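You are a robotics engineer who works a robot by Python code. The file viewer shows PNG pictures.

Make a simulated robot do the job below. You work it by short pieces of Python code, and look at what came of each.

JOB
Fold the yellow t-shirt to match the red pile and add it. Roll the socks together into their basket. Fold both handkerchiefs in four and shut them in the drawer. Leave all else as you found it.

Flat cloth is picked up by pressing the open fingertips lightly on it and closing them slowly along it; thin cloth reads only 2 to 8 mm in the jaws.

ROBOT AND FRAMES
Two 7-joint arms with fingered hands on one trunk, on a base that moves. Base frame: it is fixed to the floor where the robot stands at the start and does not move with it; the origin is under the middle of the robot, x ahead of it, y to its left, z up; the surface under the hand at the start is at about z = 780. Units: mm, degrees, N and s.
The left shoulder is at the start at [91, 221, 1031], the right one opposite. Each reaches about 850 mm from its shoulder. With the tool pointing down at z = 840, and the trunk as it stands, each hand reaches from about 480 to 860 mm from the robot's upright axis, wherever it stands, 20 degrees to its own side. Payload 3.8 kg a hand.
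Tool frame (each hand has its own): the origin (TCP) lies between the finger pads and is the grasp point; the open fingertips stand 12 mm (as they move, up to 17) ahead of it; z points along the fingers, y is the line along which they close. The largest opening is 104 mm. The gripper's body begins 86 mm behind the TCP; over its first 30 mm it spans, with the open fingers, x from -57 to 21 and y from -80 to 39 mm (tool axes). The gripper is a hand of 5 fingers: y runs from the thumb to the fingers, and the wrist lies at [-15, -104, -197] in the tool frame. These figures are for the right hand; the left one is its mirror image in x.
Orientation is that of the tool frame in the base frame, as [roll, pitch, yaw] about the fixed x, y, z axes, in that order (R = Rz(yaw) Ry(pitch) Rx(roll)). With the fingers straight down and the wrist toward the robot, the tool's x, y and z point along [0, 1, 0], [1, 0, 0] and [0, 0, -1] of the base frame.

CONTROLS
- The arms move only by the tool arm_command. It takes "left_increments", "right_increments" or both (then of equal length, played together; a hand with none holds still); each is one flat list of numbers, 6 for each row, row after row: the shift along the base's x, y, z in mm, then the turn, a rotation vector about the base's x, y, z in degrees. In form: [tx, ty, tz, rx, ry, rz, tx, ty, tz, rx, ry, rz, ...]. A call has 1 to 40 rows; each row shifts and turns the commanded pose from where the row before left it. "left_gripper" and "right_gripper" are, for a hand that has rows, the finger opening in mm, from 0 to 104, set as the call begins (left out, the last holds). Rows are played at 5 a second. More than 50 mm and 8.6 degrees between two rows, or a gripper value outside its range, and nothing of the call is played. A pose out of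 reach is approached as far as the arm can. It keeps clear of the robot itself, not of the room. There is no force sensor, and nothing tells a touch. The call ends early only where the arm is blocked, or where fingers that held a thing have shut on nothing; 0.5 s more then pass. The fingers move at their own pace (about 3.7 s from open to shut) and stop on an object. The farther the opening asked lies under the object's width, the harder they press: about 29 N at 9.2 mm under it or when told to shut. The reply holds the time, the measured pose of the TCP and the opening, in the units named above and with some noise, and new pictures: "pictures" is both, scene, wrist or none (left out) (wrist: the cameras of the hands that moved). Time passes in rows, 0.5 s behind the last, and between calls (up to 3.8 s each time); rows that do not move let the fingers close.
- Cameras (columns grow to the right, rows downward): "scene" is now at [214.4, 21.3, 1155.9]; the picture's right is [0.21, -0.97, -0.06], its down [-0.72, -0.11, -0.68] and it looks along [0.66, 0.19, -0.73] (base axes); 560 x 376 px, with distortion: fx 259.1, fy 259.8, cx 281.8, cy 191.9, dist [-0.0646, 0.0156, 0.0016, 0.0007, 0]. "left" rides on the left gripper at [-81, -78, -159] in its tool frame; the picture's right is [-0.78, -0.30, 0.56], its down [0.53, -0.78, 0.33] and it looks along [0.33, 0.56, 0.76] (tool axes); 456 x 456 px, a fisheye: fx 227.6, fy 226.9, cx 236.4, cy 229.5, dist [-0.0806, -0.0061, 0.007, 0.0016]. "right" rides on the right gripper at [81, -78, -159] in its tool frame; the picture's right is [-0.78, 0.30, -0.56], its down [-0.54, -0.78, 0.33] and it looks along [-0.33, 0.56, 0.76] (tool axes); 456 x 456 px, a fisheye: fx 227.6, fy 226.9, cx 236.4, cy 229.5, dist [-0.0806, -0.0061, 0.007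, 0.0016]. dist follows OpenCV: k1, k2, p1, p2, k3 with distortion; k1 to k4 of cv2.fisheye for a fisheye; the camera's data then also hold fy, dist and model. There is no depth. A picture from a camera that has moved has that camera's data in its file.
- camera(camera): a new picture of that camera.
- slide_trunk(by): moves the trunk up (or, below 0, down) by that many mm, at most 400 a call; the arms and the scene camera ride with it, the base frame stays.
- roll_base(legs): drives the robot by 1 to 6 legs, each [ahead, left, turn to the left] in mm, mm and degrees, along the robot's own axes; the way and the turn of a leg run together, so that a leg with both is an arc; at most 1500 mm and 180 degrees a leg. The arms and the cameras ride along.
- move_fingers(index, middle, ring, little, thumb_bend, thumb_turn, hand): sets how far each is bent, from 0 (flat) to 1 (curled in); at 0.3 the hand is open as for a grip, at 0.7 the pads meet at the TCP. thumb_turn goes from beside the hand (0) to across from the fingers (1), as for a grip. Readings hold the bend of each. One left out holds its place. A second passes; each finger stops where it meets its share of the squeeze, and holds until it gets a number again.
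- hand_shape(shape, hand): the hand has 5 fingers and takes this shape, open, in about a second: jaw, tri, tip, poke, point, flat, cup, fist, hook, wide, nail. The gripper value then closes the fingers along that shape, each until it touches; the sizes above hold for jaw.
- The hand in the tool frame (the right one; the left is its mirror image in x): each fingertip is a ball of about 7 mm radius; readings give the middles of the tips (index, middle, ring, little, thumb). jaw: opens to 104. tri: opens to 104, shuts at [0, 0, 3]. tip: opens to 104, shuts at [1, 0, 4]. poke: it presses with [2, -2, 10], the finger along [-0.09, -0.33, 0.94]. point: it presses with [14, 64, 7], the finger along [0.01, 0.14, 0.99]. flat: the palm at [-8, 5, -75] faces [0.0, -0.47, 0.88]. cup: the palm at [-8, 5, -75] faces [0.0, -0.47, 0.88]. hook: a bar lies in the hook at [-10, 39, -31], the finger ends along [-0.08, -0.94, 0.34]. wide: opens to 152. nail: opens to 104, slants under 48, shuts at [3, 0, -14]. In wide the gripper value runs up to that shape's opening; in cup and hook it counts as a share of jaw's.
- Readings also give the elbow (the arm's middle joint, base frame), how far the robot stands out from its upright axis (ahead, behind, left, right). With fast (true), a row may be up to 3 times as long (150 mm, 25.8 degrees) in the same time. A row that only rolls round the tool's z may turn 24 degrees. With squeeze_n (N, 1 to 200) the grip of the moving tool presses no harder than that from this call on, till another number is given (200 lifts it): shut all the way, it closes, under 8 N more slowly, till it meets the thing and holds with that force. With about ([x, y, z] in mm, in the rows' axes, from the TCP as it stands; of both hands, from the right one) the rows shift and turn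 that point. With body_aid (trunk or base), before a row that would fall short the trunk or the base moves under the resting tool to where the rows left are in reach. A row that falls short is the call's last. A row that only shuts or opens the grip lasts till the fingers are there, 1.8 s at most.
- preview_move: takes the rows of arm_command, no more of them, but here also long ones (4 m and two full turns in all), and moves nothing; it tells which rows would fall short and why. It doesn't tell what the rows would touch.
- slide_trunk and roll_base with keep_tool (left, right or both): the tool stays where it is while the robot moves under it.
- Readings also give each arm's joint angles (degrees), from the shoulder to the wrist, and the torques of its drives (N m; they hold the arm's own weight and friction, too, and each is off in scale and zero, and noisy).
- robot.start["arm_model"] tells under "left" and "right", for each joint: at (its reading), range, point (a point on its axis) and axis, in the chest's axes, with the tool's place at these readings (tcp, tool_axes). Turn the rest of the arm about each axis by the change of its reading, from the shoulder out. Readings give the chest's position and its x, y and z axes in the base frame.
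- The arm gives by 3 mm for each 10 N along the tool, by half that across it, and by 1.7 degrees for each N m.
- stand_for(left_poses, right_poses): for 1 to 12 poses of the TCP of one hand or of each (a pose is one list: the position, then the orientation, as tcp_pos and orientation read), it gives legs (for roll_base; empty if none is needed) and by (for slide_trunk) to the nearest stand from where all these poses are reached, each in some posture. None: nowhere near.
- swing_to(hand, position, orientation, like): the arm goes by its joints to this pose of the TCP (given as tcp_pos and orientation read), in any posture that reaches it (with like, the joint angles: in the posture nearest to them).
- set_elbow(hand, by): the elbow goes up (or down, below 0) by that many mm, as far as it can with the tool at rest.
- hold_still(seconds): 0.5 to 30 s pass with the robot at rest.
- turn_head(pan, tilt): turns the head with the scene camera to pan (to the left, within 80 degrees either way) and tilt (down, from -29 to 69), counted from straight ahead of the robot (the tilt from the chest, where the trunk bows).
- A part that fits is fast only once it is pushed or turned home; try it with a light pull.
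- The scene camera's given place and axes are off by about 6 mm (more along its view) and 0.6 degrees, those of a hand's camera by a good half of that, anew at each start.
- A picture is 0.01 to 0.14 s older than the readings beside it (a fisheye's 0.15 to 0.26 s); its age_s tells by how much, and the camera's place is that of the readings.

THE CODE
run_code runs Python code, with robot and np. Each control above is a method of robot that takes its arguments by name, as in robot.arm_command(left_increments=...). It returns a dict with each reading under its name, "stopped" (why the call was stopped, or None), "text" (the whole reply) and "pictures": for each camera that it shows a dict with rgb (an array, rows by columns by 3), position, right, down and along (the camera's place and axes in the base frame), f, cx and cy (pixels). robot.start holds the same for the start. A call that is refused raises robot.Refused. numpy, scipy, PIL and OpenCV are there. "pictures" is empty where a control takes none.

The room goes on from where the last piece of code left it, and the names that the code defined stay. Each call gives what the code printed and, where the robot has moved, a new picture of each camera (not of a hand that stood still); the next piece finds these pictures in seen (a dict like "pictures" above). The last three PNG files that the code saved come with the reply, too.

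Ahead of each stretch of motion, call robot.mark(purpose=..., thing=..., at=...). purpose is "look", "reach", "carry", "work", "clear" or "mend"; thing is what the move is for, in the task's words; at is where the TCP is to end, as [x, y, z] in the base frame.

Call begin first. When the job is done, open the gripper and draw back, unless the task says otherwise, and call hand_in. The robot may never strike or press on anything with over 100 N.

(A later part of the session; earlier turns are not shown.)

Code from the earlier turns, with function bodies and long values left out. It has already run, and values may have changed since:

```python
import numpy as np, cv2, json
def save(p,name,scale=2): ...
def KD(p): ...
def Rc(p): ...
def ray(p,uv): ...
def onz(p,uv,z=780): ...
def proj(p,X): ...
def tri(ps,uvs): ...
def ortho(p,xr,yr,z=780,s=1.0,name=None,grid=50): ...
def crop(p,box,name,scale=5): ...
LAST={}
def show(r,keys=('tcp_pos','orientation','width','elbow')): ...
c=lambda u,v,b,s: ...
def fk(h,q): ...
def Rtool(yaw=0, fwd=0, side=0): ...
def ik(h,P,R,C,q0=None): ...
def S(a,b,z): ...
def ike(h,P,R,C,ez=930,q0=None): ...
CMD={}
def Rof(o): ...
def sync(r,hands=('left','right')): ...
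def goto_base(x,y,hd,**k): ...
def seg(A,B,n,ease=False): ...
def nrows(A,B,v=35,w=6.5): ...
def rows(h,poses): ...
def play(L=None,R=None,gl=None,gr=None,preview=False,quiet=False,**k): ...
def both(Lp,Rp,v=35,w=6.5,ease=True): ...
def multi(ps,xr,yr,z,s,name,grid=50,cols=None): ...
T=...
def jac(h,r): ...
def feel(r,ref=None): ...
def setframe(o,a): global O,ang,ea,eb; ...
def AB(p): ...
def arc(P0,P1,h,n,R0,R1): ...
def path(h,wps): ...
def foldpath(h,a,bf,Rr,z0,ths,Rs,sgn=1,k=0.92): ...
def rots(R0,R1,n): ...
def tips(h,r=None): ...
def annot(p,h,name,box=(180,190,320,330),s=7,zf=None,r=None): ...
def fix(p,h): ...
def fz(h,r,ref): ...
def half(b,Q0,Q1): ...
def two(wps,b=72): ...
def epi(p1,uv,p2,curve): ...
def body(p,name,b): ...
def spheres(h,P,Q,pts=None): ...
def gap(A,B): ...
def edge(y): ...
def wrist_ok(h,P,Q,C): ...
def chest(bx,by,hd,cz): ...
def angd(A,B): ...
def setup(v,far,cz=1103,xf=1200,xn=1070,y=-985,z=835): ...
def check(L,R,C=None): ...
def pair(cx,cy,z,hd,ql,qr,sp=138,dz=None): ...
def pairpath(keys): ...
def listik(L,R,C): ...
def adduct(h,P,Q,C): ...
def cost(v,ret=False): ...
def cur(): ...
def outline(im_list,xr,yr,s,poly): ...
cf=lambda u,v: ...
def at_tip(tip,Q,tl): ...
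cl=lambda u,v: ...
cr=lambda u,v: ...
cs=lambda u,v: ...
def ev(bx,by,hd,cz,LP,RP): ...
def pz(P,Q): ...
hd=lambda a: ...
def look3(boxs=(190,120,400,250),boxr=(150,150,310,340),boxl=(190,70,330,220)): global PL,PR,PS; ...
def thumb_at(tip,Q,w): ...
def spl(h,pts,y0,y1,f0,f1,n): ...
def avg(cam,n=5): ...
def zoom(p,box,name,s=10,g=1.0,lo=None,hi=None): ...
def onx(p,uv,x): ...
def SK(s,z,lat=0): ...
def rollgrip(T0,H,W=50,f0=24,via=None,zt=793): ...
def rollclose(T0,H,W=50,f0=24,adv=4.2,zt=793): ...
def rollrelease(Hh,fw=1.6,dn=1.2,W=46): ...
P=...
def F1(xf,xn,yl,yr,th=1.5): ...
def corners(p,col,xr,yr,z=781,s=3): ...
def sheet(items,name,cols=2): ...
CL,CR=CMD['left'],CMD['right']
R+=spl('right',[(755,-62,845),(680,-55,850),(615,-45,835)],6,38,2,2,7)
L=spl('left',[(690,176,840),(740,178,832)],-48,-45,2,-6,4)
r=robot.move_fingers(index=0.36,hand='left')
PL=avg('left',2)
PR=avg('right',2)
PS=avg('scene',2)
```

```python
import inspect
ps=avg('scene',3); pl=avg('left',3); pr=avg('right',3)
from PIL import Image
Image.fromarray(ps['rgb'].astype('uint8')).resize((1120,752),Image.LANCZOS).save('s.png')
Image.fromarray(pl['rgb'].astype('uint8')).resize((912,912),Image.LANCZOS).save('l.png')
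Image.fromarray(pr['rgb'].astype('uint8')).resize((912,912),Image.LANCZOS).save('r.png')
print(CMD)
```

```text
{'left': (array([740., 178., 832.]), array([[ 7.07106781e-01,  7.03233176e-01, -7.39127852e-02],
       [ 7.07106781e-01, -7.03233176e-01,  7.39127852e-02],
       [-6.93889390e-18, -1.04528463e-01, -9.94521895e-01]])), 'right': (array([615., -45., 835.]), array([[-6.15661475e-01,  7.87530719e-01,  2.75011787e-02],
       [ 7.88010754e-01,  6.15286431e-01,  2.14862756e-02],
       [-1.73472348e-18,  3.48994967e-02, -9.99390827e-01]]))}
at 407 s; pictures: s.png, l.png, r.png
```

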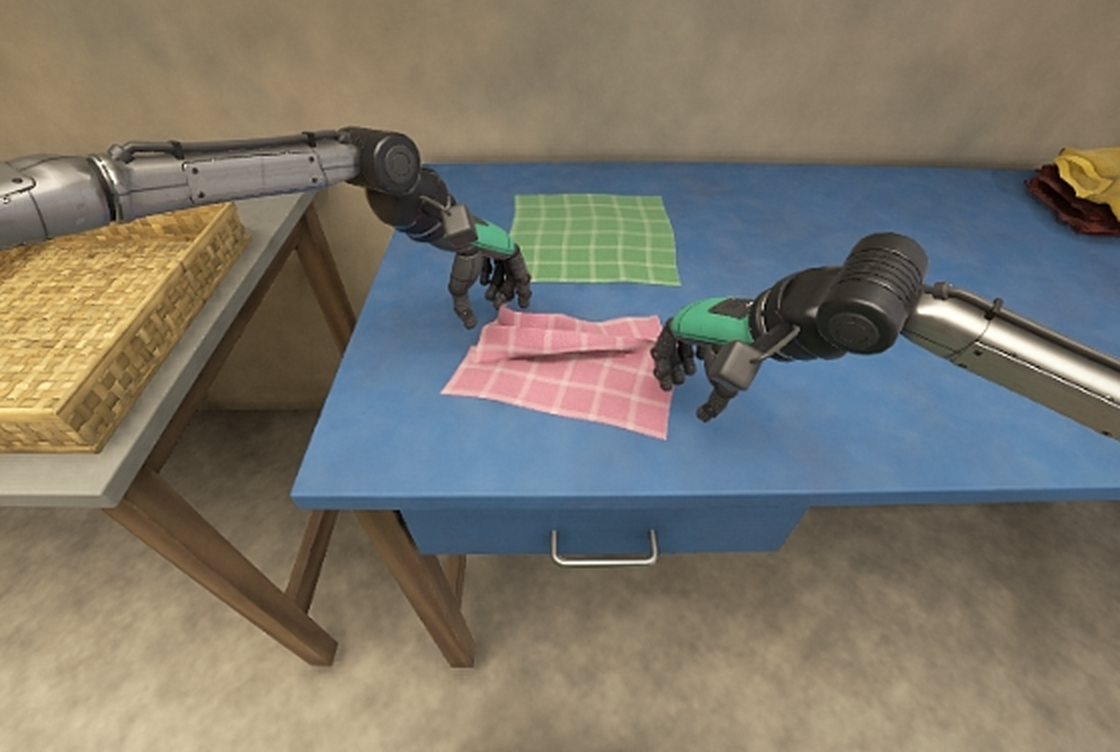

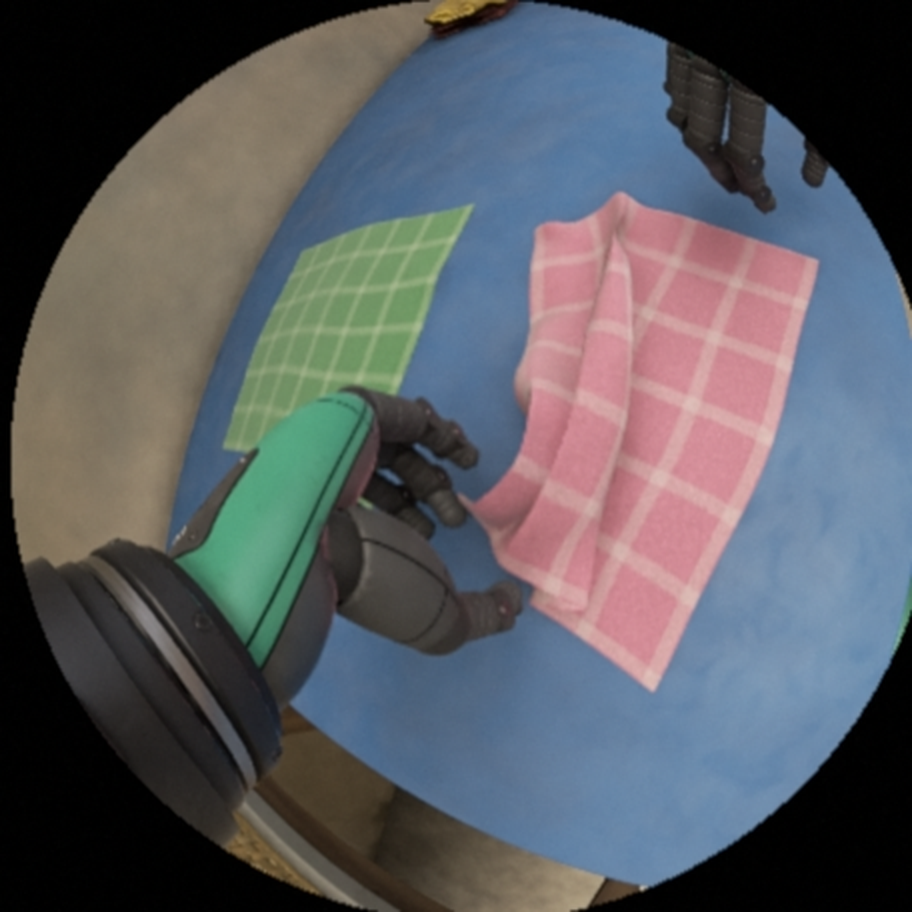

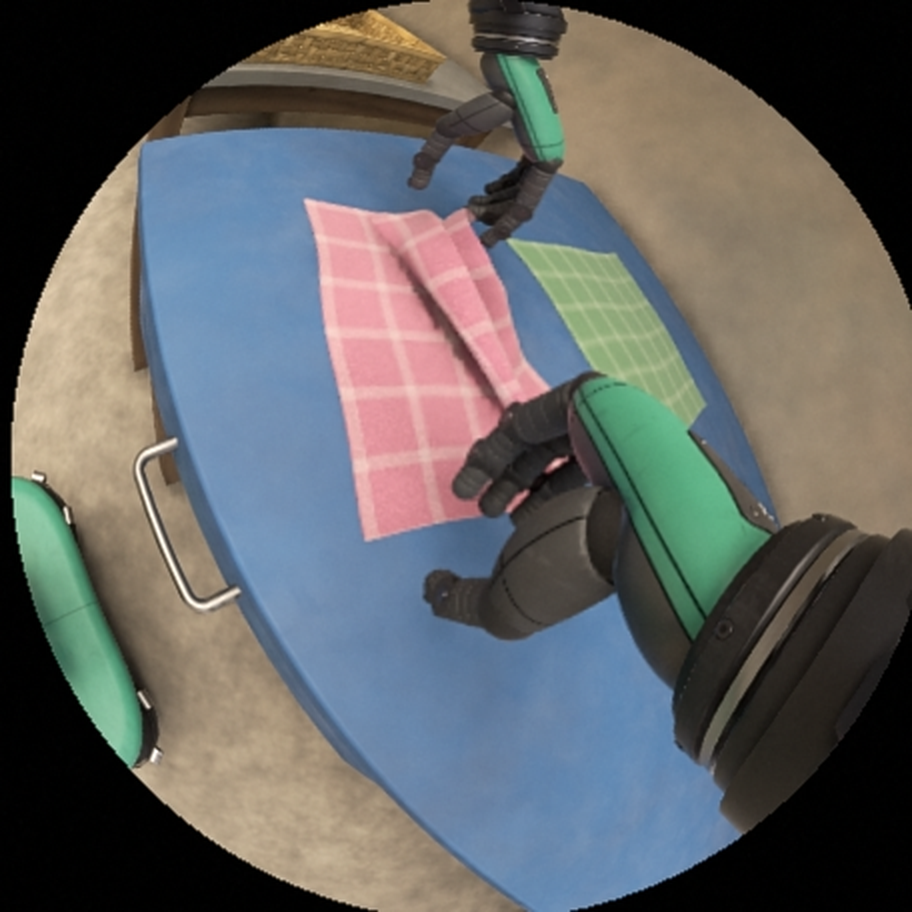

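```python
sheet([(pl,(190,200,290,320),6),(pr,(190,70,290,170),7)],'z')
multi([ps,pl,pr],(560,820),(-90,270),781,1.6,'m',cols=3)
print(tips('left').round()); print(tips('right').round())
for nm,p in (('s',ps),('l',pl),('r',pr)):
    print(nm, corners(p,'pink',(560,820),(-90,270)))
print(onz(pl,(653/2,689/2),781) if False else '')
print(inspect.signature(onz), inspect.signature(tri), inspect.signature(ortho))
```

```text
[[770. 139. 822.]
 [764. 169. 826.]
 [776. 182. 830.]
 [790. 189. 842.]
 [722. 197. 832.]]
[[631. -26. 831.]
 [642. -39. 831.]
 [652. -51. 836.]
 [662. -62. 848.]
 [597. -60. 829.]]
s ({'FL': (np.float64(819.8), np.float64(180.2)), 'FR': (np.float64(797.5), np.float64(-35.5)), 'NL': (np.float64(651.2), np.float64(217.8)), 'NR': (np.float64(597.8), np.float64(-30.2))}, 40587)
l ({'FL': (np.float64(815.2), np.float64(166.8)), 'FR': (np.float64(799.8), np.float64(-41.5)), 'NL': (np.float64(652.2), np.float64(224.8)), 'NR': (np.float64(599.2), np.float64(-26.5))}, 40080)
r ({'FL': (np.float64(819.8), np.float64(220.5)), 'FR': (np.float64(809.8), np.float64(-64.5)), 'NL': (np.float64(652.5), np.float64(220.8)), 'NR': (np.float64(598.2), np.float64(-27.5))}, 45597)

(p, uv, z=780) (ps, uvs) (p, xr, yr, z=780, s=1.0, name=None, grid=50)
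at 407 s; pictures: z.png, m.png
```

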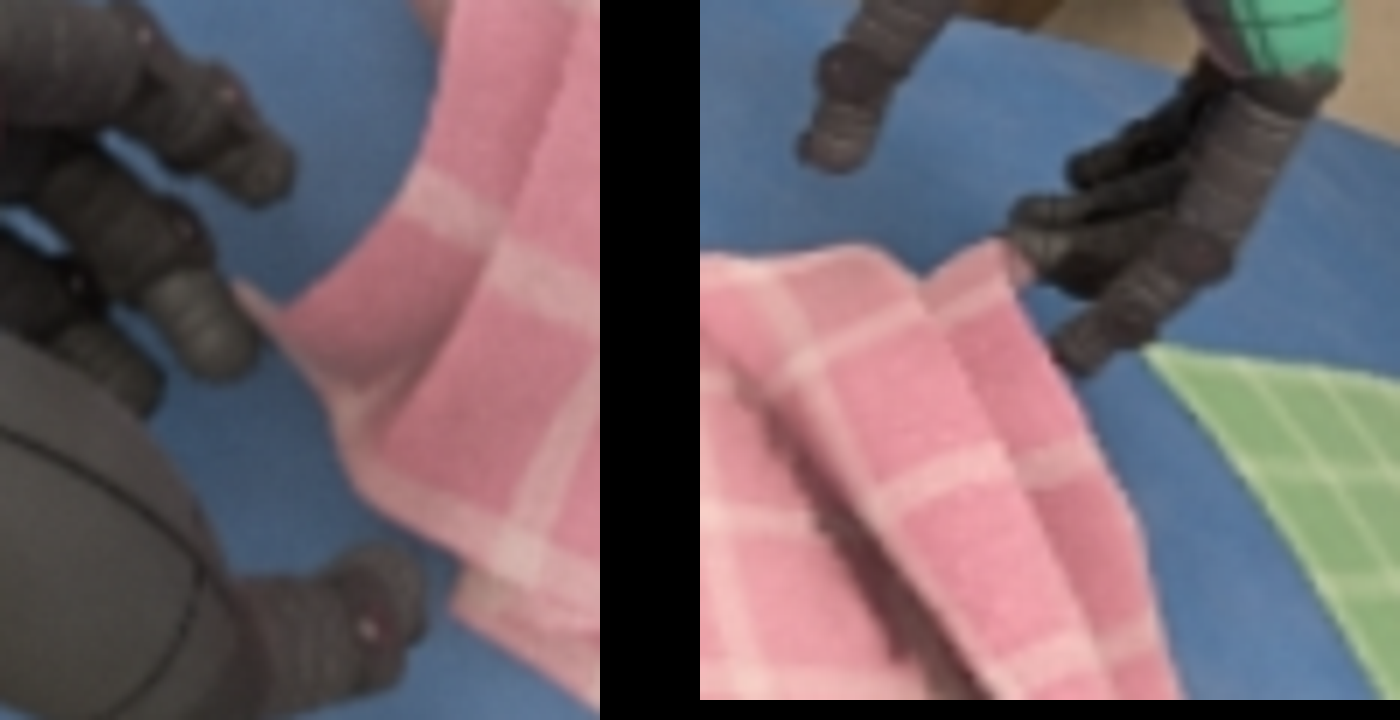

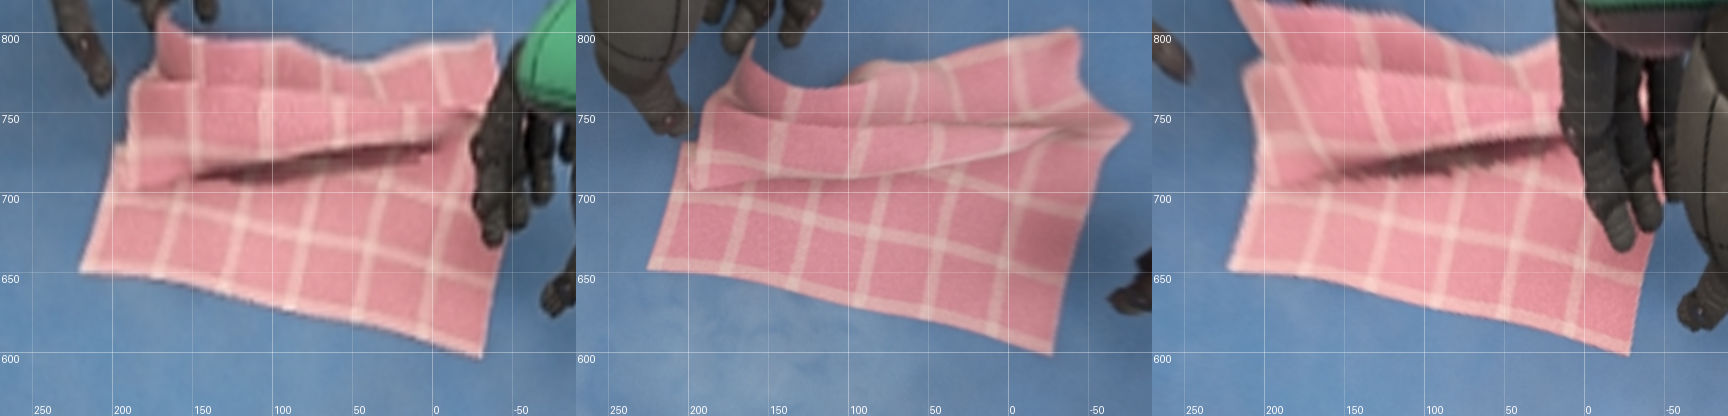

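```python
print(tri([pl,pr],[(229.7,247.2),(237.1,109.7)]))
NL=np.array([652,222,0.]); NR=np.array([598.5,-27.5,0.])
QL=Rtool(-52,0,0); QR=Rtool(35,1,0)
HR=thumb_at(NR+3*hd(35)+[0,0,812],QR,34)
robot.mark(purpose='mend',thing='pink handkerchief',at=[740,200,862])
L=path('left',[((744,188,842),Rtool(-46,-5,0),1),((736,202,864),Rtool(-48,-3,0),2)])
R=path('right',[(HR+[0,0,4],QR,3)])
check(L,R)
r=play(L,R)
```

```text
(array([765.7500752 , 159.72484782, 821.37428061]), [0.5, 0.5])
gaps [170, 171, 167] min elbow z [1117  991] ik err 0
t 408.6 stopped: None
  left [735.0, 202.5, 864.6] [-177.1, -0.1, 42.0] 61.8 [394.9, 432.9, 1123.1]
  right [620.9, -11.4, 819.0] [178.9, 0.2, 125.1] 34.8 [358.1, -359.1, 990.0]
  base [90.9, 52.0, 2.4] chest [117.8, 54.4, 1104.4] [-179.0, 278.0]
at 409 s; pictures: scene, right, left
```

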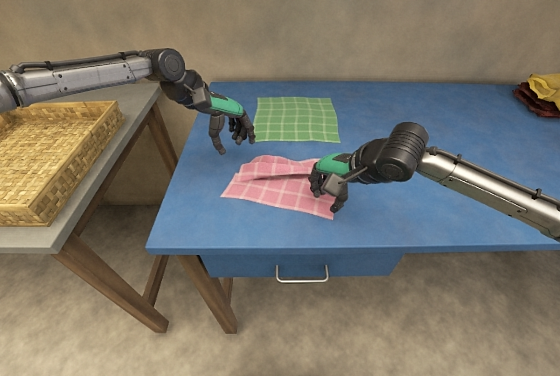

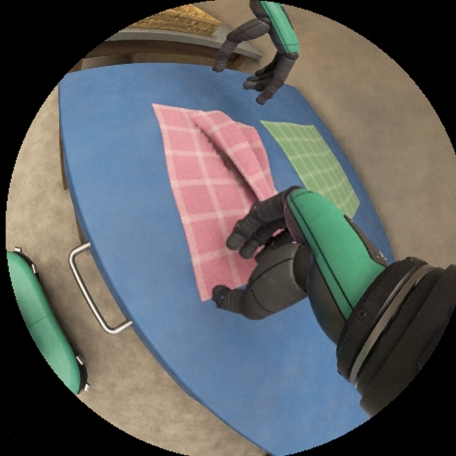

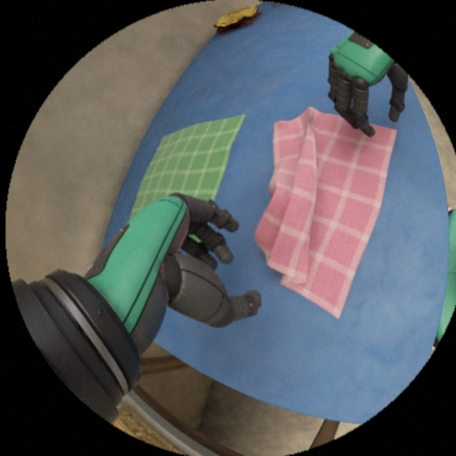

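```python
ps=avg('scene',3); pl=avg('left',3); pr=avg('right',3)
for nm,p in (('s',ps),('l',pl),('r',pr)):
    print(nm, corners(p,'pink',(560,820),(-90,270)))
QL=Rtool(-58,1,0)
HL=thumb_at(NL+3*hd(-58)+[0,0,816],QL,34)
robot.mark(purpose='mend',thing='pink handkerchief',at=HL.round().tolist())
L=spl('left',[(700,203,850),HL],-48,-58,-3,1,5)
check(L,None)
r=play(L,None,gl=34)
pl=avg('left',4); pr=avg('right',4)
annot(pl,'left','al',zf=781); annot(pr,'right','ar',box=(150,190,290,330),zf=781)
print(tips('left').round(1)); print(tips('right').round(1))
```

```text
s ({'FL': (np.float64(762.8), np.float64(184.8)), 'FR': (np.float64(751.8), np.float64(-89.8)), 'NL': (np.float64(651.2), np.float64(217.8)), 'NR': (np.float64(597.5), np.float64(-30.2))}, 38545)
l ({'FL': (np.float64(780.8), np.float64(159.5)), 'FR': (np.float64(801.2), np.float64(-42.8)), 'NL': (np.float64(653.5), np.float64(224.8)), 'NR': (np.float64(601.2), np.float64(-28.2))}, 39505)
r ({'FL': (np.float64(819.8), np.float64(168.5)), 'FR': (np.float64(788.8), np.float64(-32.5)), 'NL': (np.float64(652.2), np.float64(221.8)), 'NR': (np.float64(638.5), np.float64(-76.2))}, 43207)
gaps [158, 151, 143, 137, 131] min elbow z [1102  990] ik err 0
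t 410.1 stopped: None
  left [666.2, 199.5, 819.5] [178.8, -0.3, 31.9] 31.6 [360.1, 480.1, 1104.1]
  right [621.2, -11.2, 819.6] [178.9, 0.2, 125.1] 34.8 [360.2, -360.1, 993.1]
  base [90.9, 52.1, 2.4] chest [118.2, 55.0, 1102.7] [-179.0, 278.0]
[[673.5 175.8 815.5]
 [688.6 184.3 816.8]
 [702.7 194.4 819.8]
 [716.7 199.2 832.7]
 [654.  219.6 815.9]]
[[637.6   6.9 815.9]
 [647.3  -6.2 816.1]
 [657.4 -19.1 820.4]
 [667.3 -30.4 832.4]
 [601.3 -25.9 814.9]]
at 410 s; pictures: scene, left, al.png, ar.png
```

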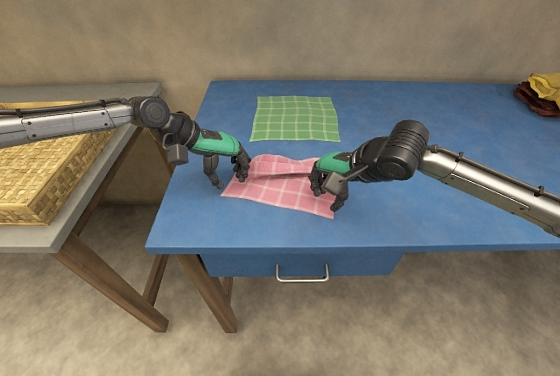

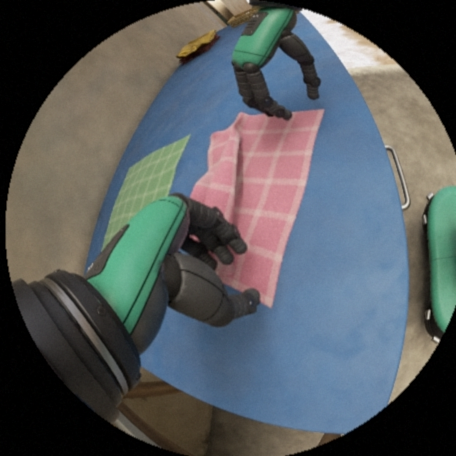

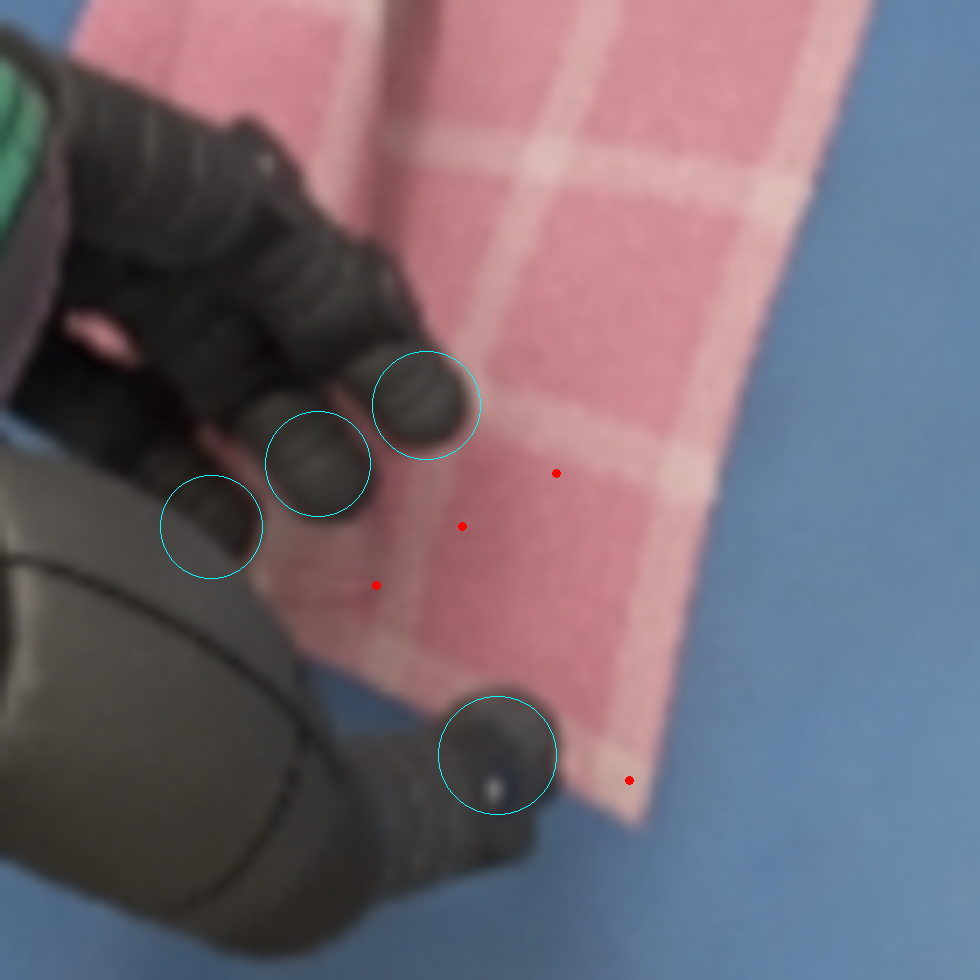

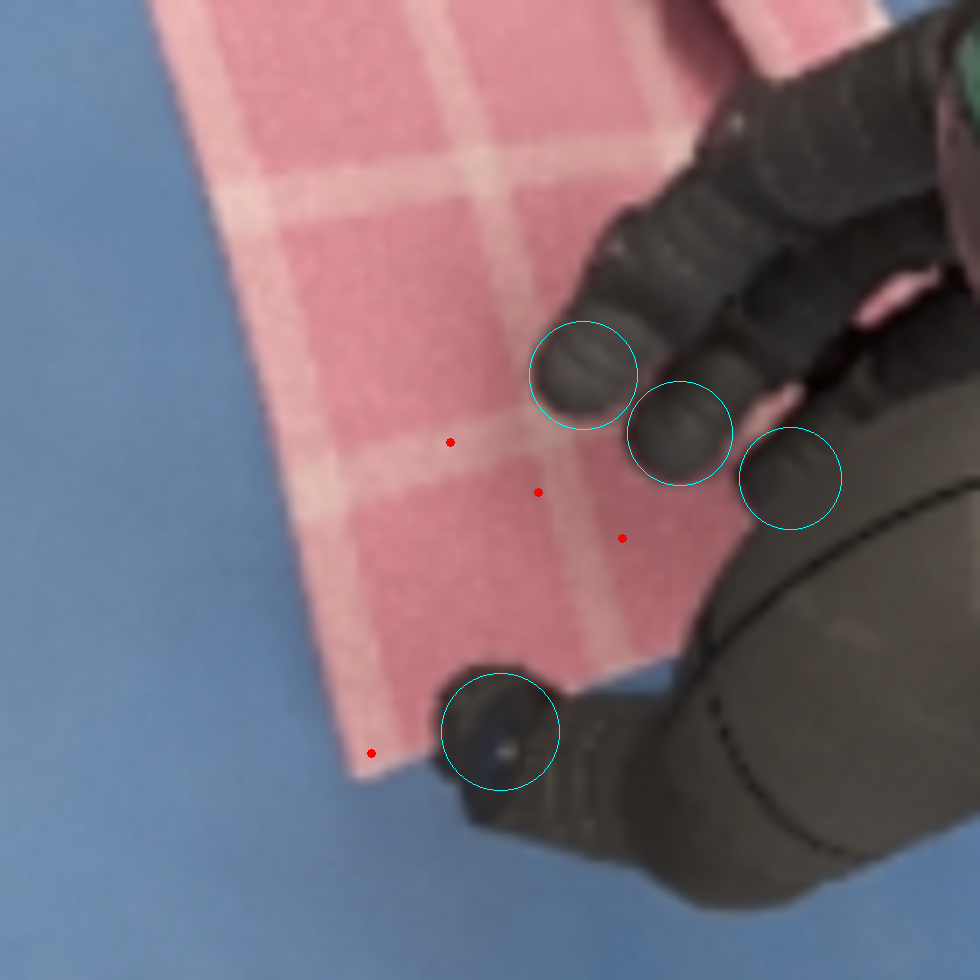

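```python
ref=dict(LAST)
PL0=CMD['left'][0].copy(); PR0=CMD['right'][0].copy()+3*hd(35)
PL0[2]=792; PR0[2]=793
QL=Rtool(-58,0.5,0); QR=Rtool(35,0.5,0)
robot.mark(purpose='mend',thing='pink handkerchief',at=PL0.round().tolist())
L=path('left',[(PL0+[0,0,9],QL,1),(PL0,QL,2)]); R=path('right',[(PR0+[0,0,9],QR,1),(PR0,QR,2)])
r=play(L,R,quiet=True); feel(r,ref)
pl=avg('left',3); pr=avg('right',3)
sheet([(pl,(190,200,310,330),6),(pr,(160,200,280,330),6)],'z')
```

```text
left cmd [666.5 198.7 792. ] err [-0.4  0.6  3.3] w 33.9 tipz [  4.5   3.3   0.3 -12.4   2.8] tau [10.25, -0.78, 6.05, -0.4, 0.05, 0.16, 0.06] F~[-0.1  0.4  4.4]
right cmd [623.4 -10.  793. ] err [-0.   0.6  3.2] w 35.1 tipz [  4.1   4.   -0.2 -12.1   3.2] tau [9.38, 2.14, 4.75, 2.24, -0.25, 0.29, -0.12] F~[-0.4 -0.9  4.9]
at 411 s; pictures: scene, right, left, z.png
```

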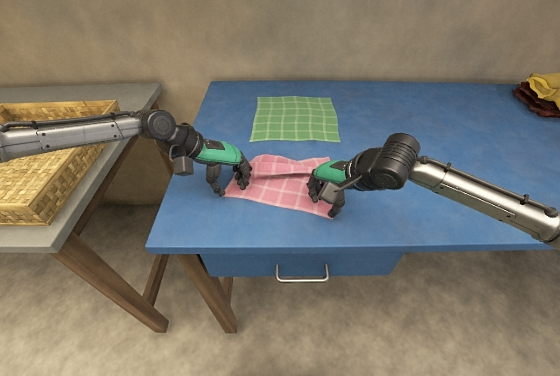

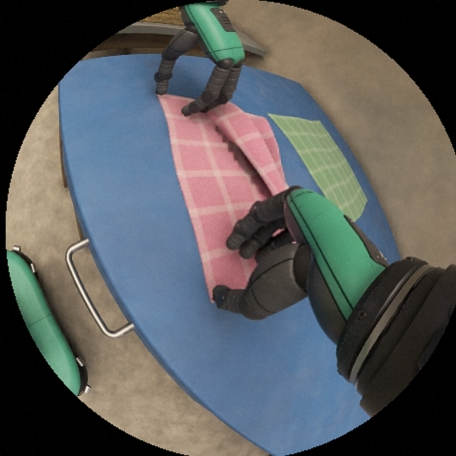

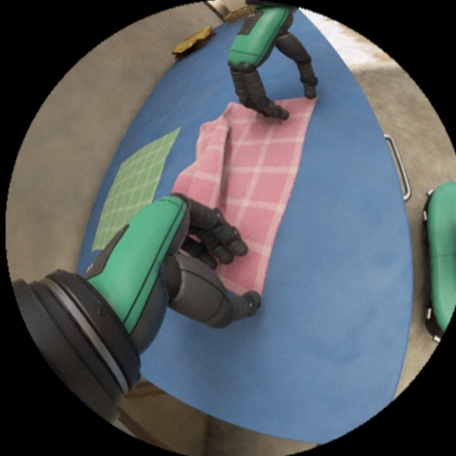

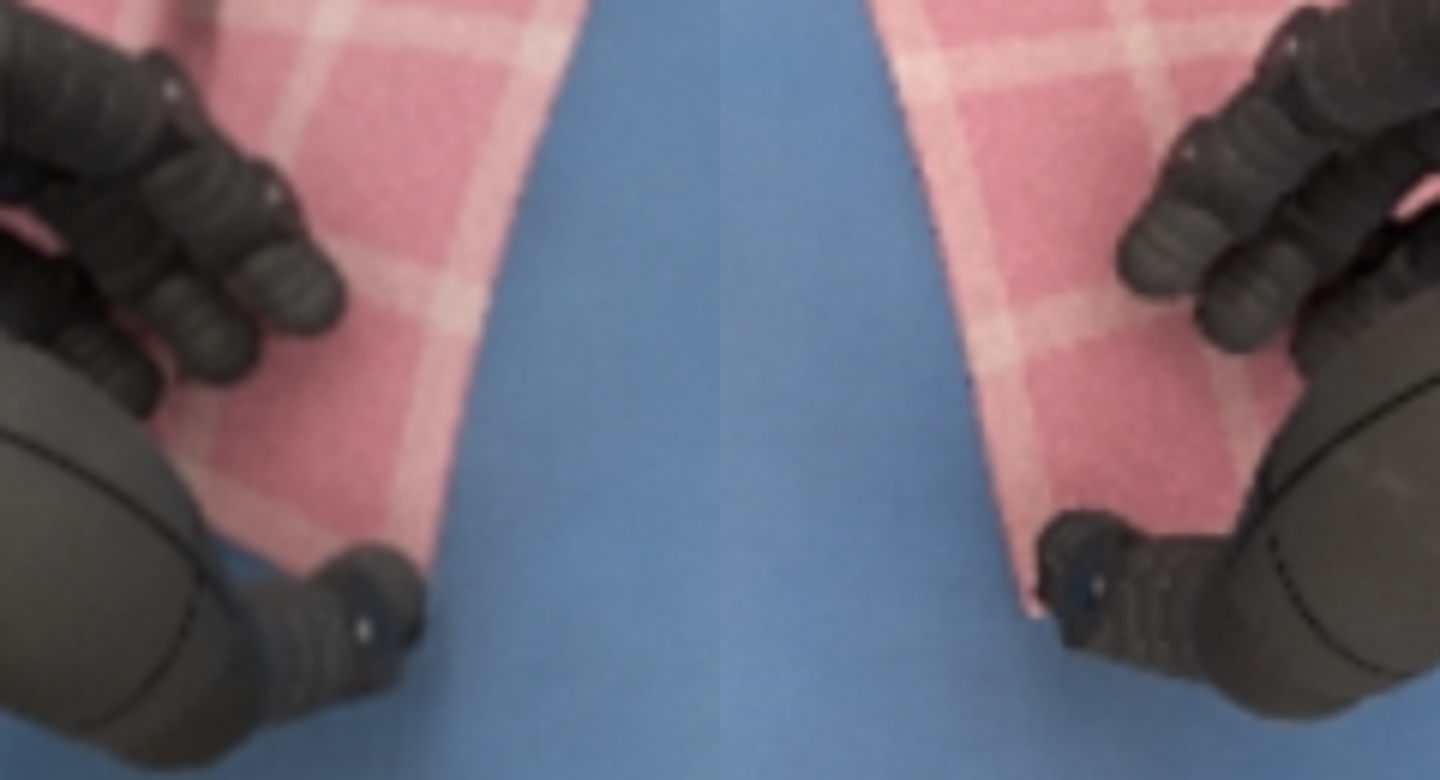

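```python
sheet([(pr,(145,70,215,130),10),(pl,(255,70,325,130),10)],'z')
```

```text
at 411 s; pictures: z.png
```

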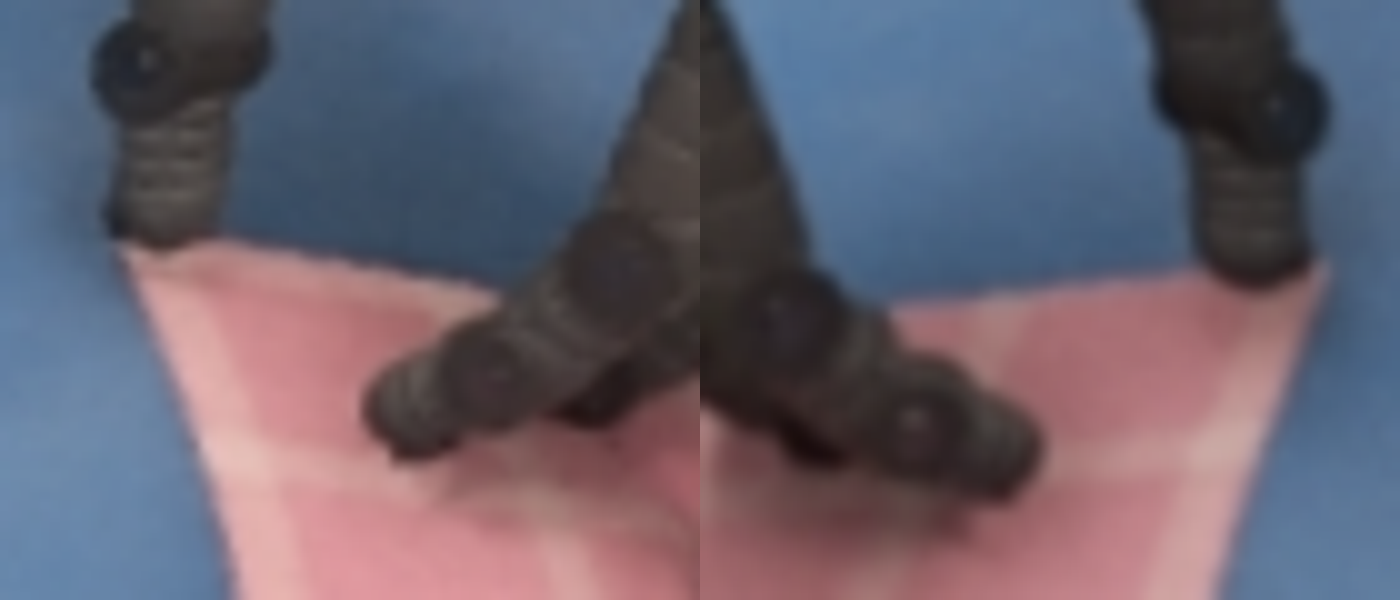

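```python
L=[];R=[]
for i in range(8):
    s=min(i+1,6)/6*15
    L.append((PL0+s*hd(-58)+[0,0,-0.7*min(i+1,2)/2],QL)); R.append((PR0+s*hd(35)+[0,0,-0.5*min(i+1,2)/2],QR))
r=play(L,R,gl=0,gr=0,quiet=True); feel(r,ref)
pl=avg('left',3); pr=avg('right',3)
sheet([(pl,(190,200,310,330),6),(pr,(160,200,280,330),6),(pr,(145,70,235,150),8),(pl,(240,70,330,150),8)],'z')
```

```text
left cmd [674.5 186.  791.3] err [-1.3  1.7  4.7] w 0.0 tipz [  3.5   4.   -0.2 -12.3   3.2] tau [9.56, -1.17, 5.88, -0.76, -0.04, 0.51, -0.08] F~[-2.5  1.7  6.7]
right cmd [635.7  -1.4 792.5] err [0.4 1.  5.1] w 0.0 tipz [  4.2   5.5  -1.  -11.9   3.6] tau [7.79, 2.99, 3.39, 2.12, -0.11, -0.12, -0.07] F~[ 0.7 -0.   7.1]
at 416 s; pictures: scene, right, left, z.png
```

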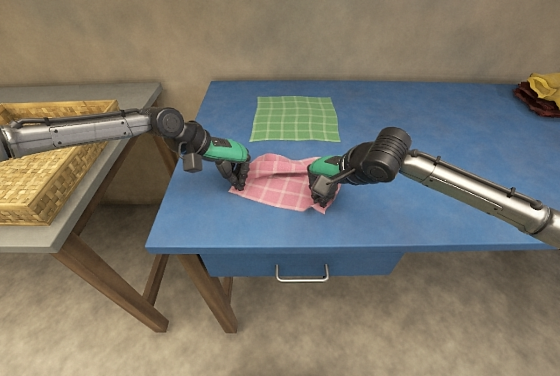

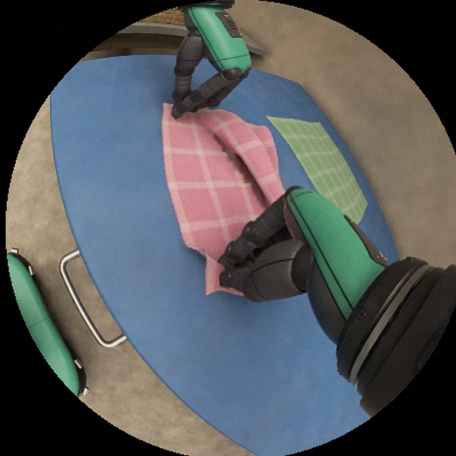

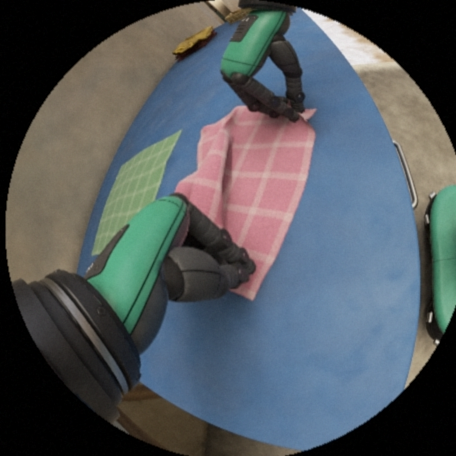

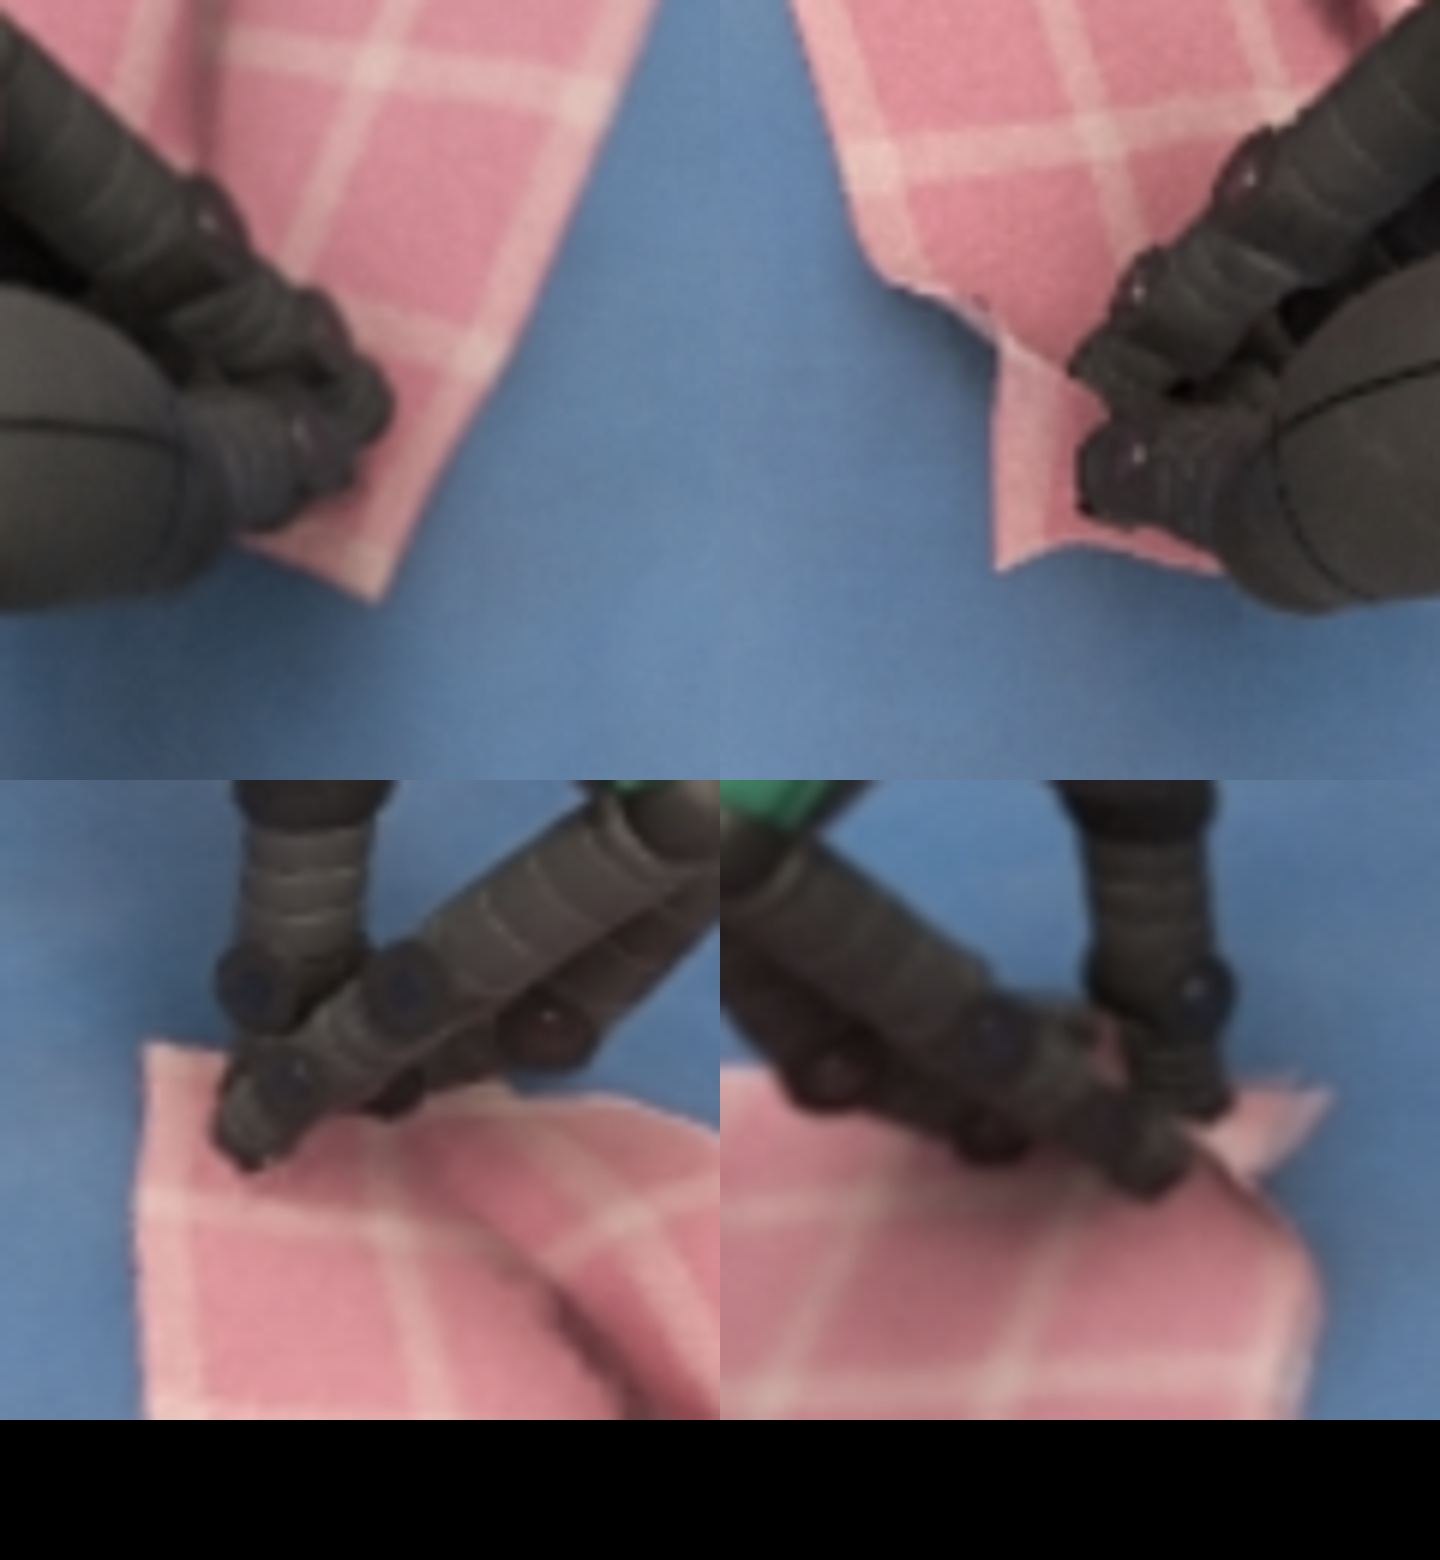

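```python
NL=onz(pl,(252.2,300.0),781); print(NL, onz(pr,(145+146/8,70+(1042-780)/8),781))
QL=Rtool(-58,2.5,0); W=38
T=np.r_[NL[:2],0]+9*hd(-55)
PL0=thumb_at(T+[0,0,790],QL,W); PL0[2]=790.5; print(PL0)
robot.mark(purpose='mend',thing='pink handkerchief',at=PL0.round().tolist())
P=CMD['left'][0]
r=play(path('left',[(P+[0,0,12],QL,1)]),None,quiet=True)
L=path('left',[(PL0+[0,0,15],QL,5),(PL0+[0,0,8],QL,1),(PL0,QL,2)])
r=play(L,None,gl=W,quiet=True); feel(r,ref); print(tips('left').round(1))
pl=avg('left',3); pr=avg('right',3)
sheet([(pl,(190,200,310,330),6),(pr,(145,70,235,150),8)],'z')
```

```text
[[666.25601508 209.39527184 781.        ]] [[665.32642787 206.74936721 781.        ]]
Traceback (most recent call last):
  File "code177", line 3, in <module>
    T=np.r_[NL[:2],0]+9*hd(-55)
      ~~~~~^^^^^^^^^^
ValueError: all the input arrays must have same number of dimensions, but the array at index 0 has 2 dimension(s) and the array at index 1 has 1 dimension(s)
at 416 s; pictures: none, as the robot has not moved
```

```python
NL=np.array([666,208.5,0])
QL=Rtool(-58,2.5,0); W=38
T=NL+9*hd(-55)
PL0=thumb_at(T+[0,0,790],QL,W); PL0[2]=790.5; print(PL0)
robot.mark(purpose='mend',thing='pink handkerchief',at=PL0.round().tolist())
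P=CMD['left'][0]
r=play(path('left',[(P+[0,0,14],QL,1)]),None,quiet=True)
L=path('left',[(PL0+[0,0,17],QL,6),(PL0+[0,0,8],QL,1),(PL0,QL,2)])
r=play(L,None,gl=W,quiet=True); feel(r,ref); print(tips('left').round(1))
pl=avg('left',3); pr=avg('right',3)
sheet([(pl,(190,200,310,330),6),(pr,(145,70,235,150),8)],'z')
```

```text
[685.12233848 178.78672065 790.5       ]
left cmd [685.1 178.8 790.5] err [-0.   0.1  5.7] w 36.5 tipz [  4.4   3.5   0.  -12.5   2.6] tau [8.96, 0.12, 4.64, -0.55, -0.11, 0.19, -0.18] F~[-1.3 -0.   7.2]
right cmd [635.7  -1.4 792.5] err [0.6 0.4 4.3] w 0.0 tipz [  4.3   5.3  -2.  -11.9   3.8] tau [8.22, 2.66, 3.6, 2.63, 0.07, -0.13, -0.06] F~[2.1 0.2 5.6]
[[694.2 153.2 792.9]
 [708.4 162.4 793.9]
 [723.6 170.3 797.6]
 [736.1 177.3 810.2]
 [671.3 202.3 792.4]]
at 421 s; pictures: scene, left, z.png
```

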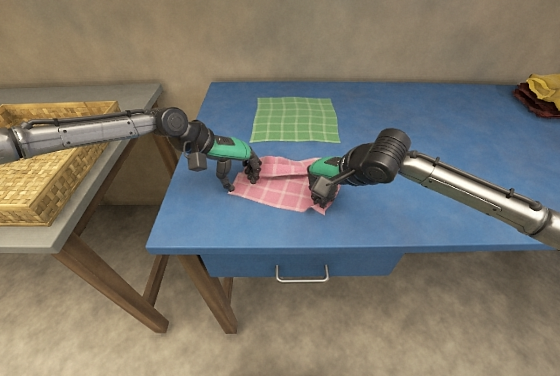

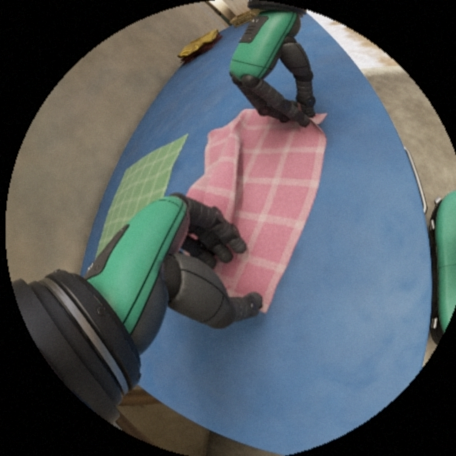

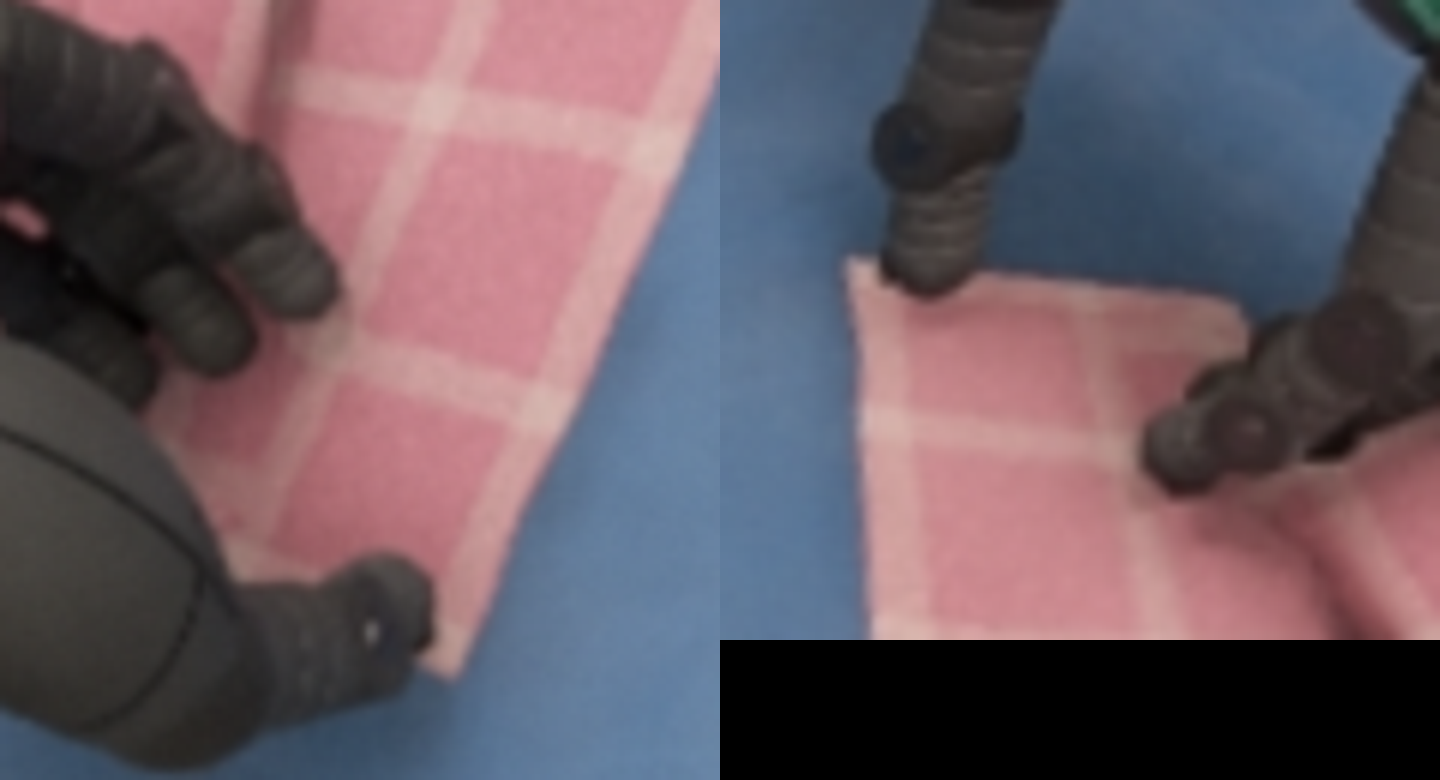

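```python
QL=Rtool(-58,2.0,2)
P=PL0+[0,0,-2]
L=[(P,QL)]+[(P+min(i+1,3)*1.0*hd(-58),QL) for i in range(3)]
r=play(L,None,gl=16,quiet=True); feel(r,ref); print(tips('left').round(1))
pl=avg('left',3); pr=avg('right',3)
sheet([(pl,(190,200,310,330),6),(pr,(145,70,235,150),8)],'z')
```

```text
left cmd [686.7 176.2 788.5] err [0.4 0.2 3.8] w 15.1 tipz [  0.8   1.2  -0.6 -12.2  -1.6] tau [9.28, -0.64, 5.75, -0.42, 0.0, 0.3, -0.04] F~[-1.5  1.1  6.3]
right cmd [635.7  -1.4 792.5] err [-0.1 -0.2  2.7] w 0.0 tipz [  2.5   2.5  -2.  -11.9  -1.1] tau [9.71, 2.77, 4.87, 2.39, -0.31, 0.37, -0.02] F~[-0.3 -0.4  4. ]
[[685.2 169.7 791.5]
 [700.9 174.1 791.8]
 [716.2 182.5 794.4]
 [728.1 189.4 806.6]
 [685.  178.9 793.8]]
at 425 s; pictures: scene, left, z.png
```

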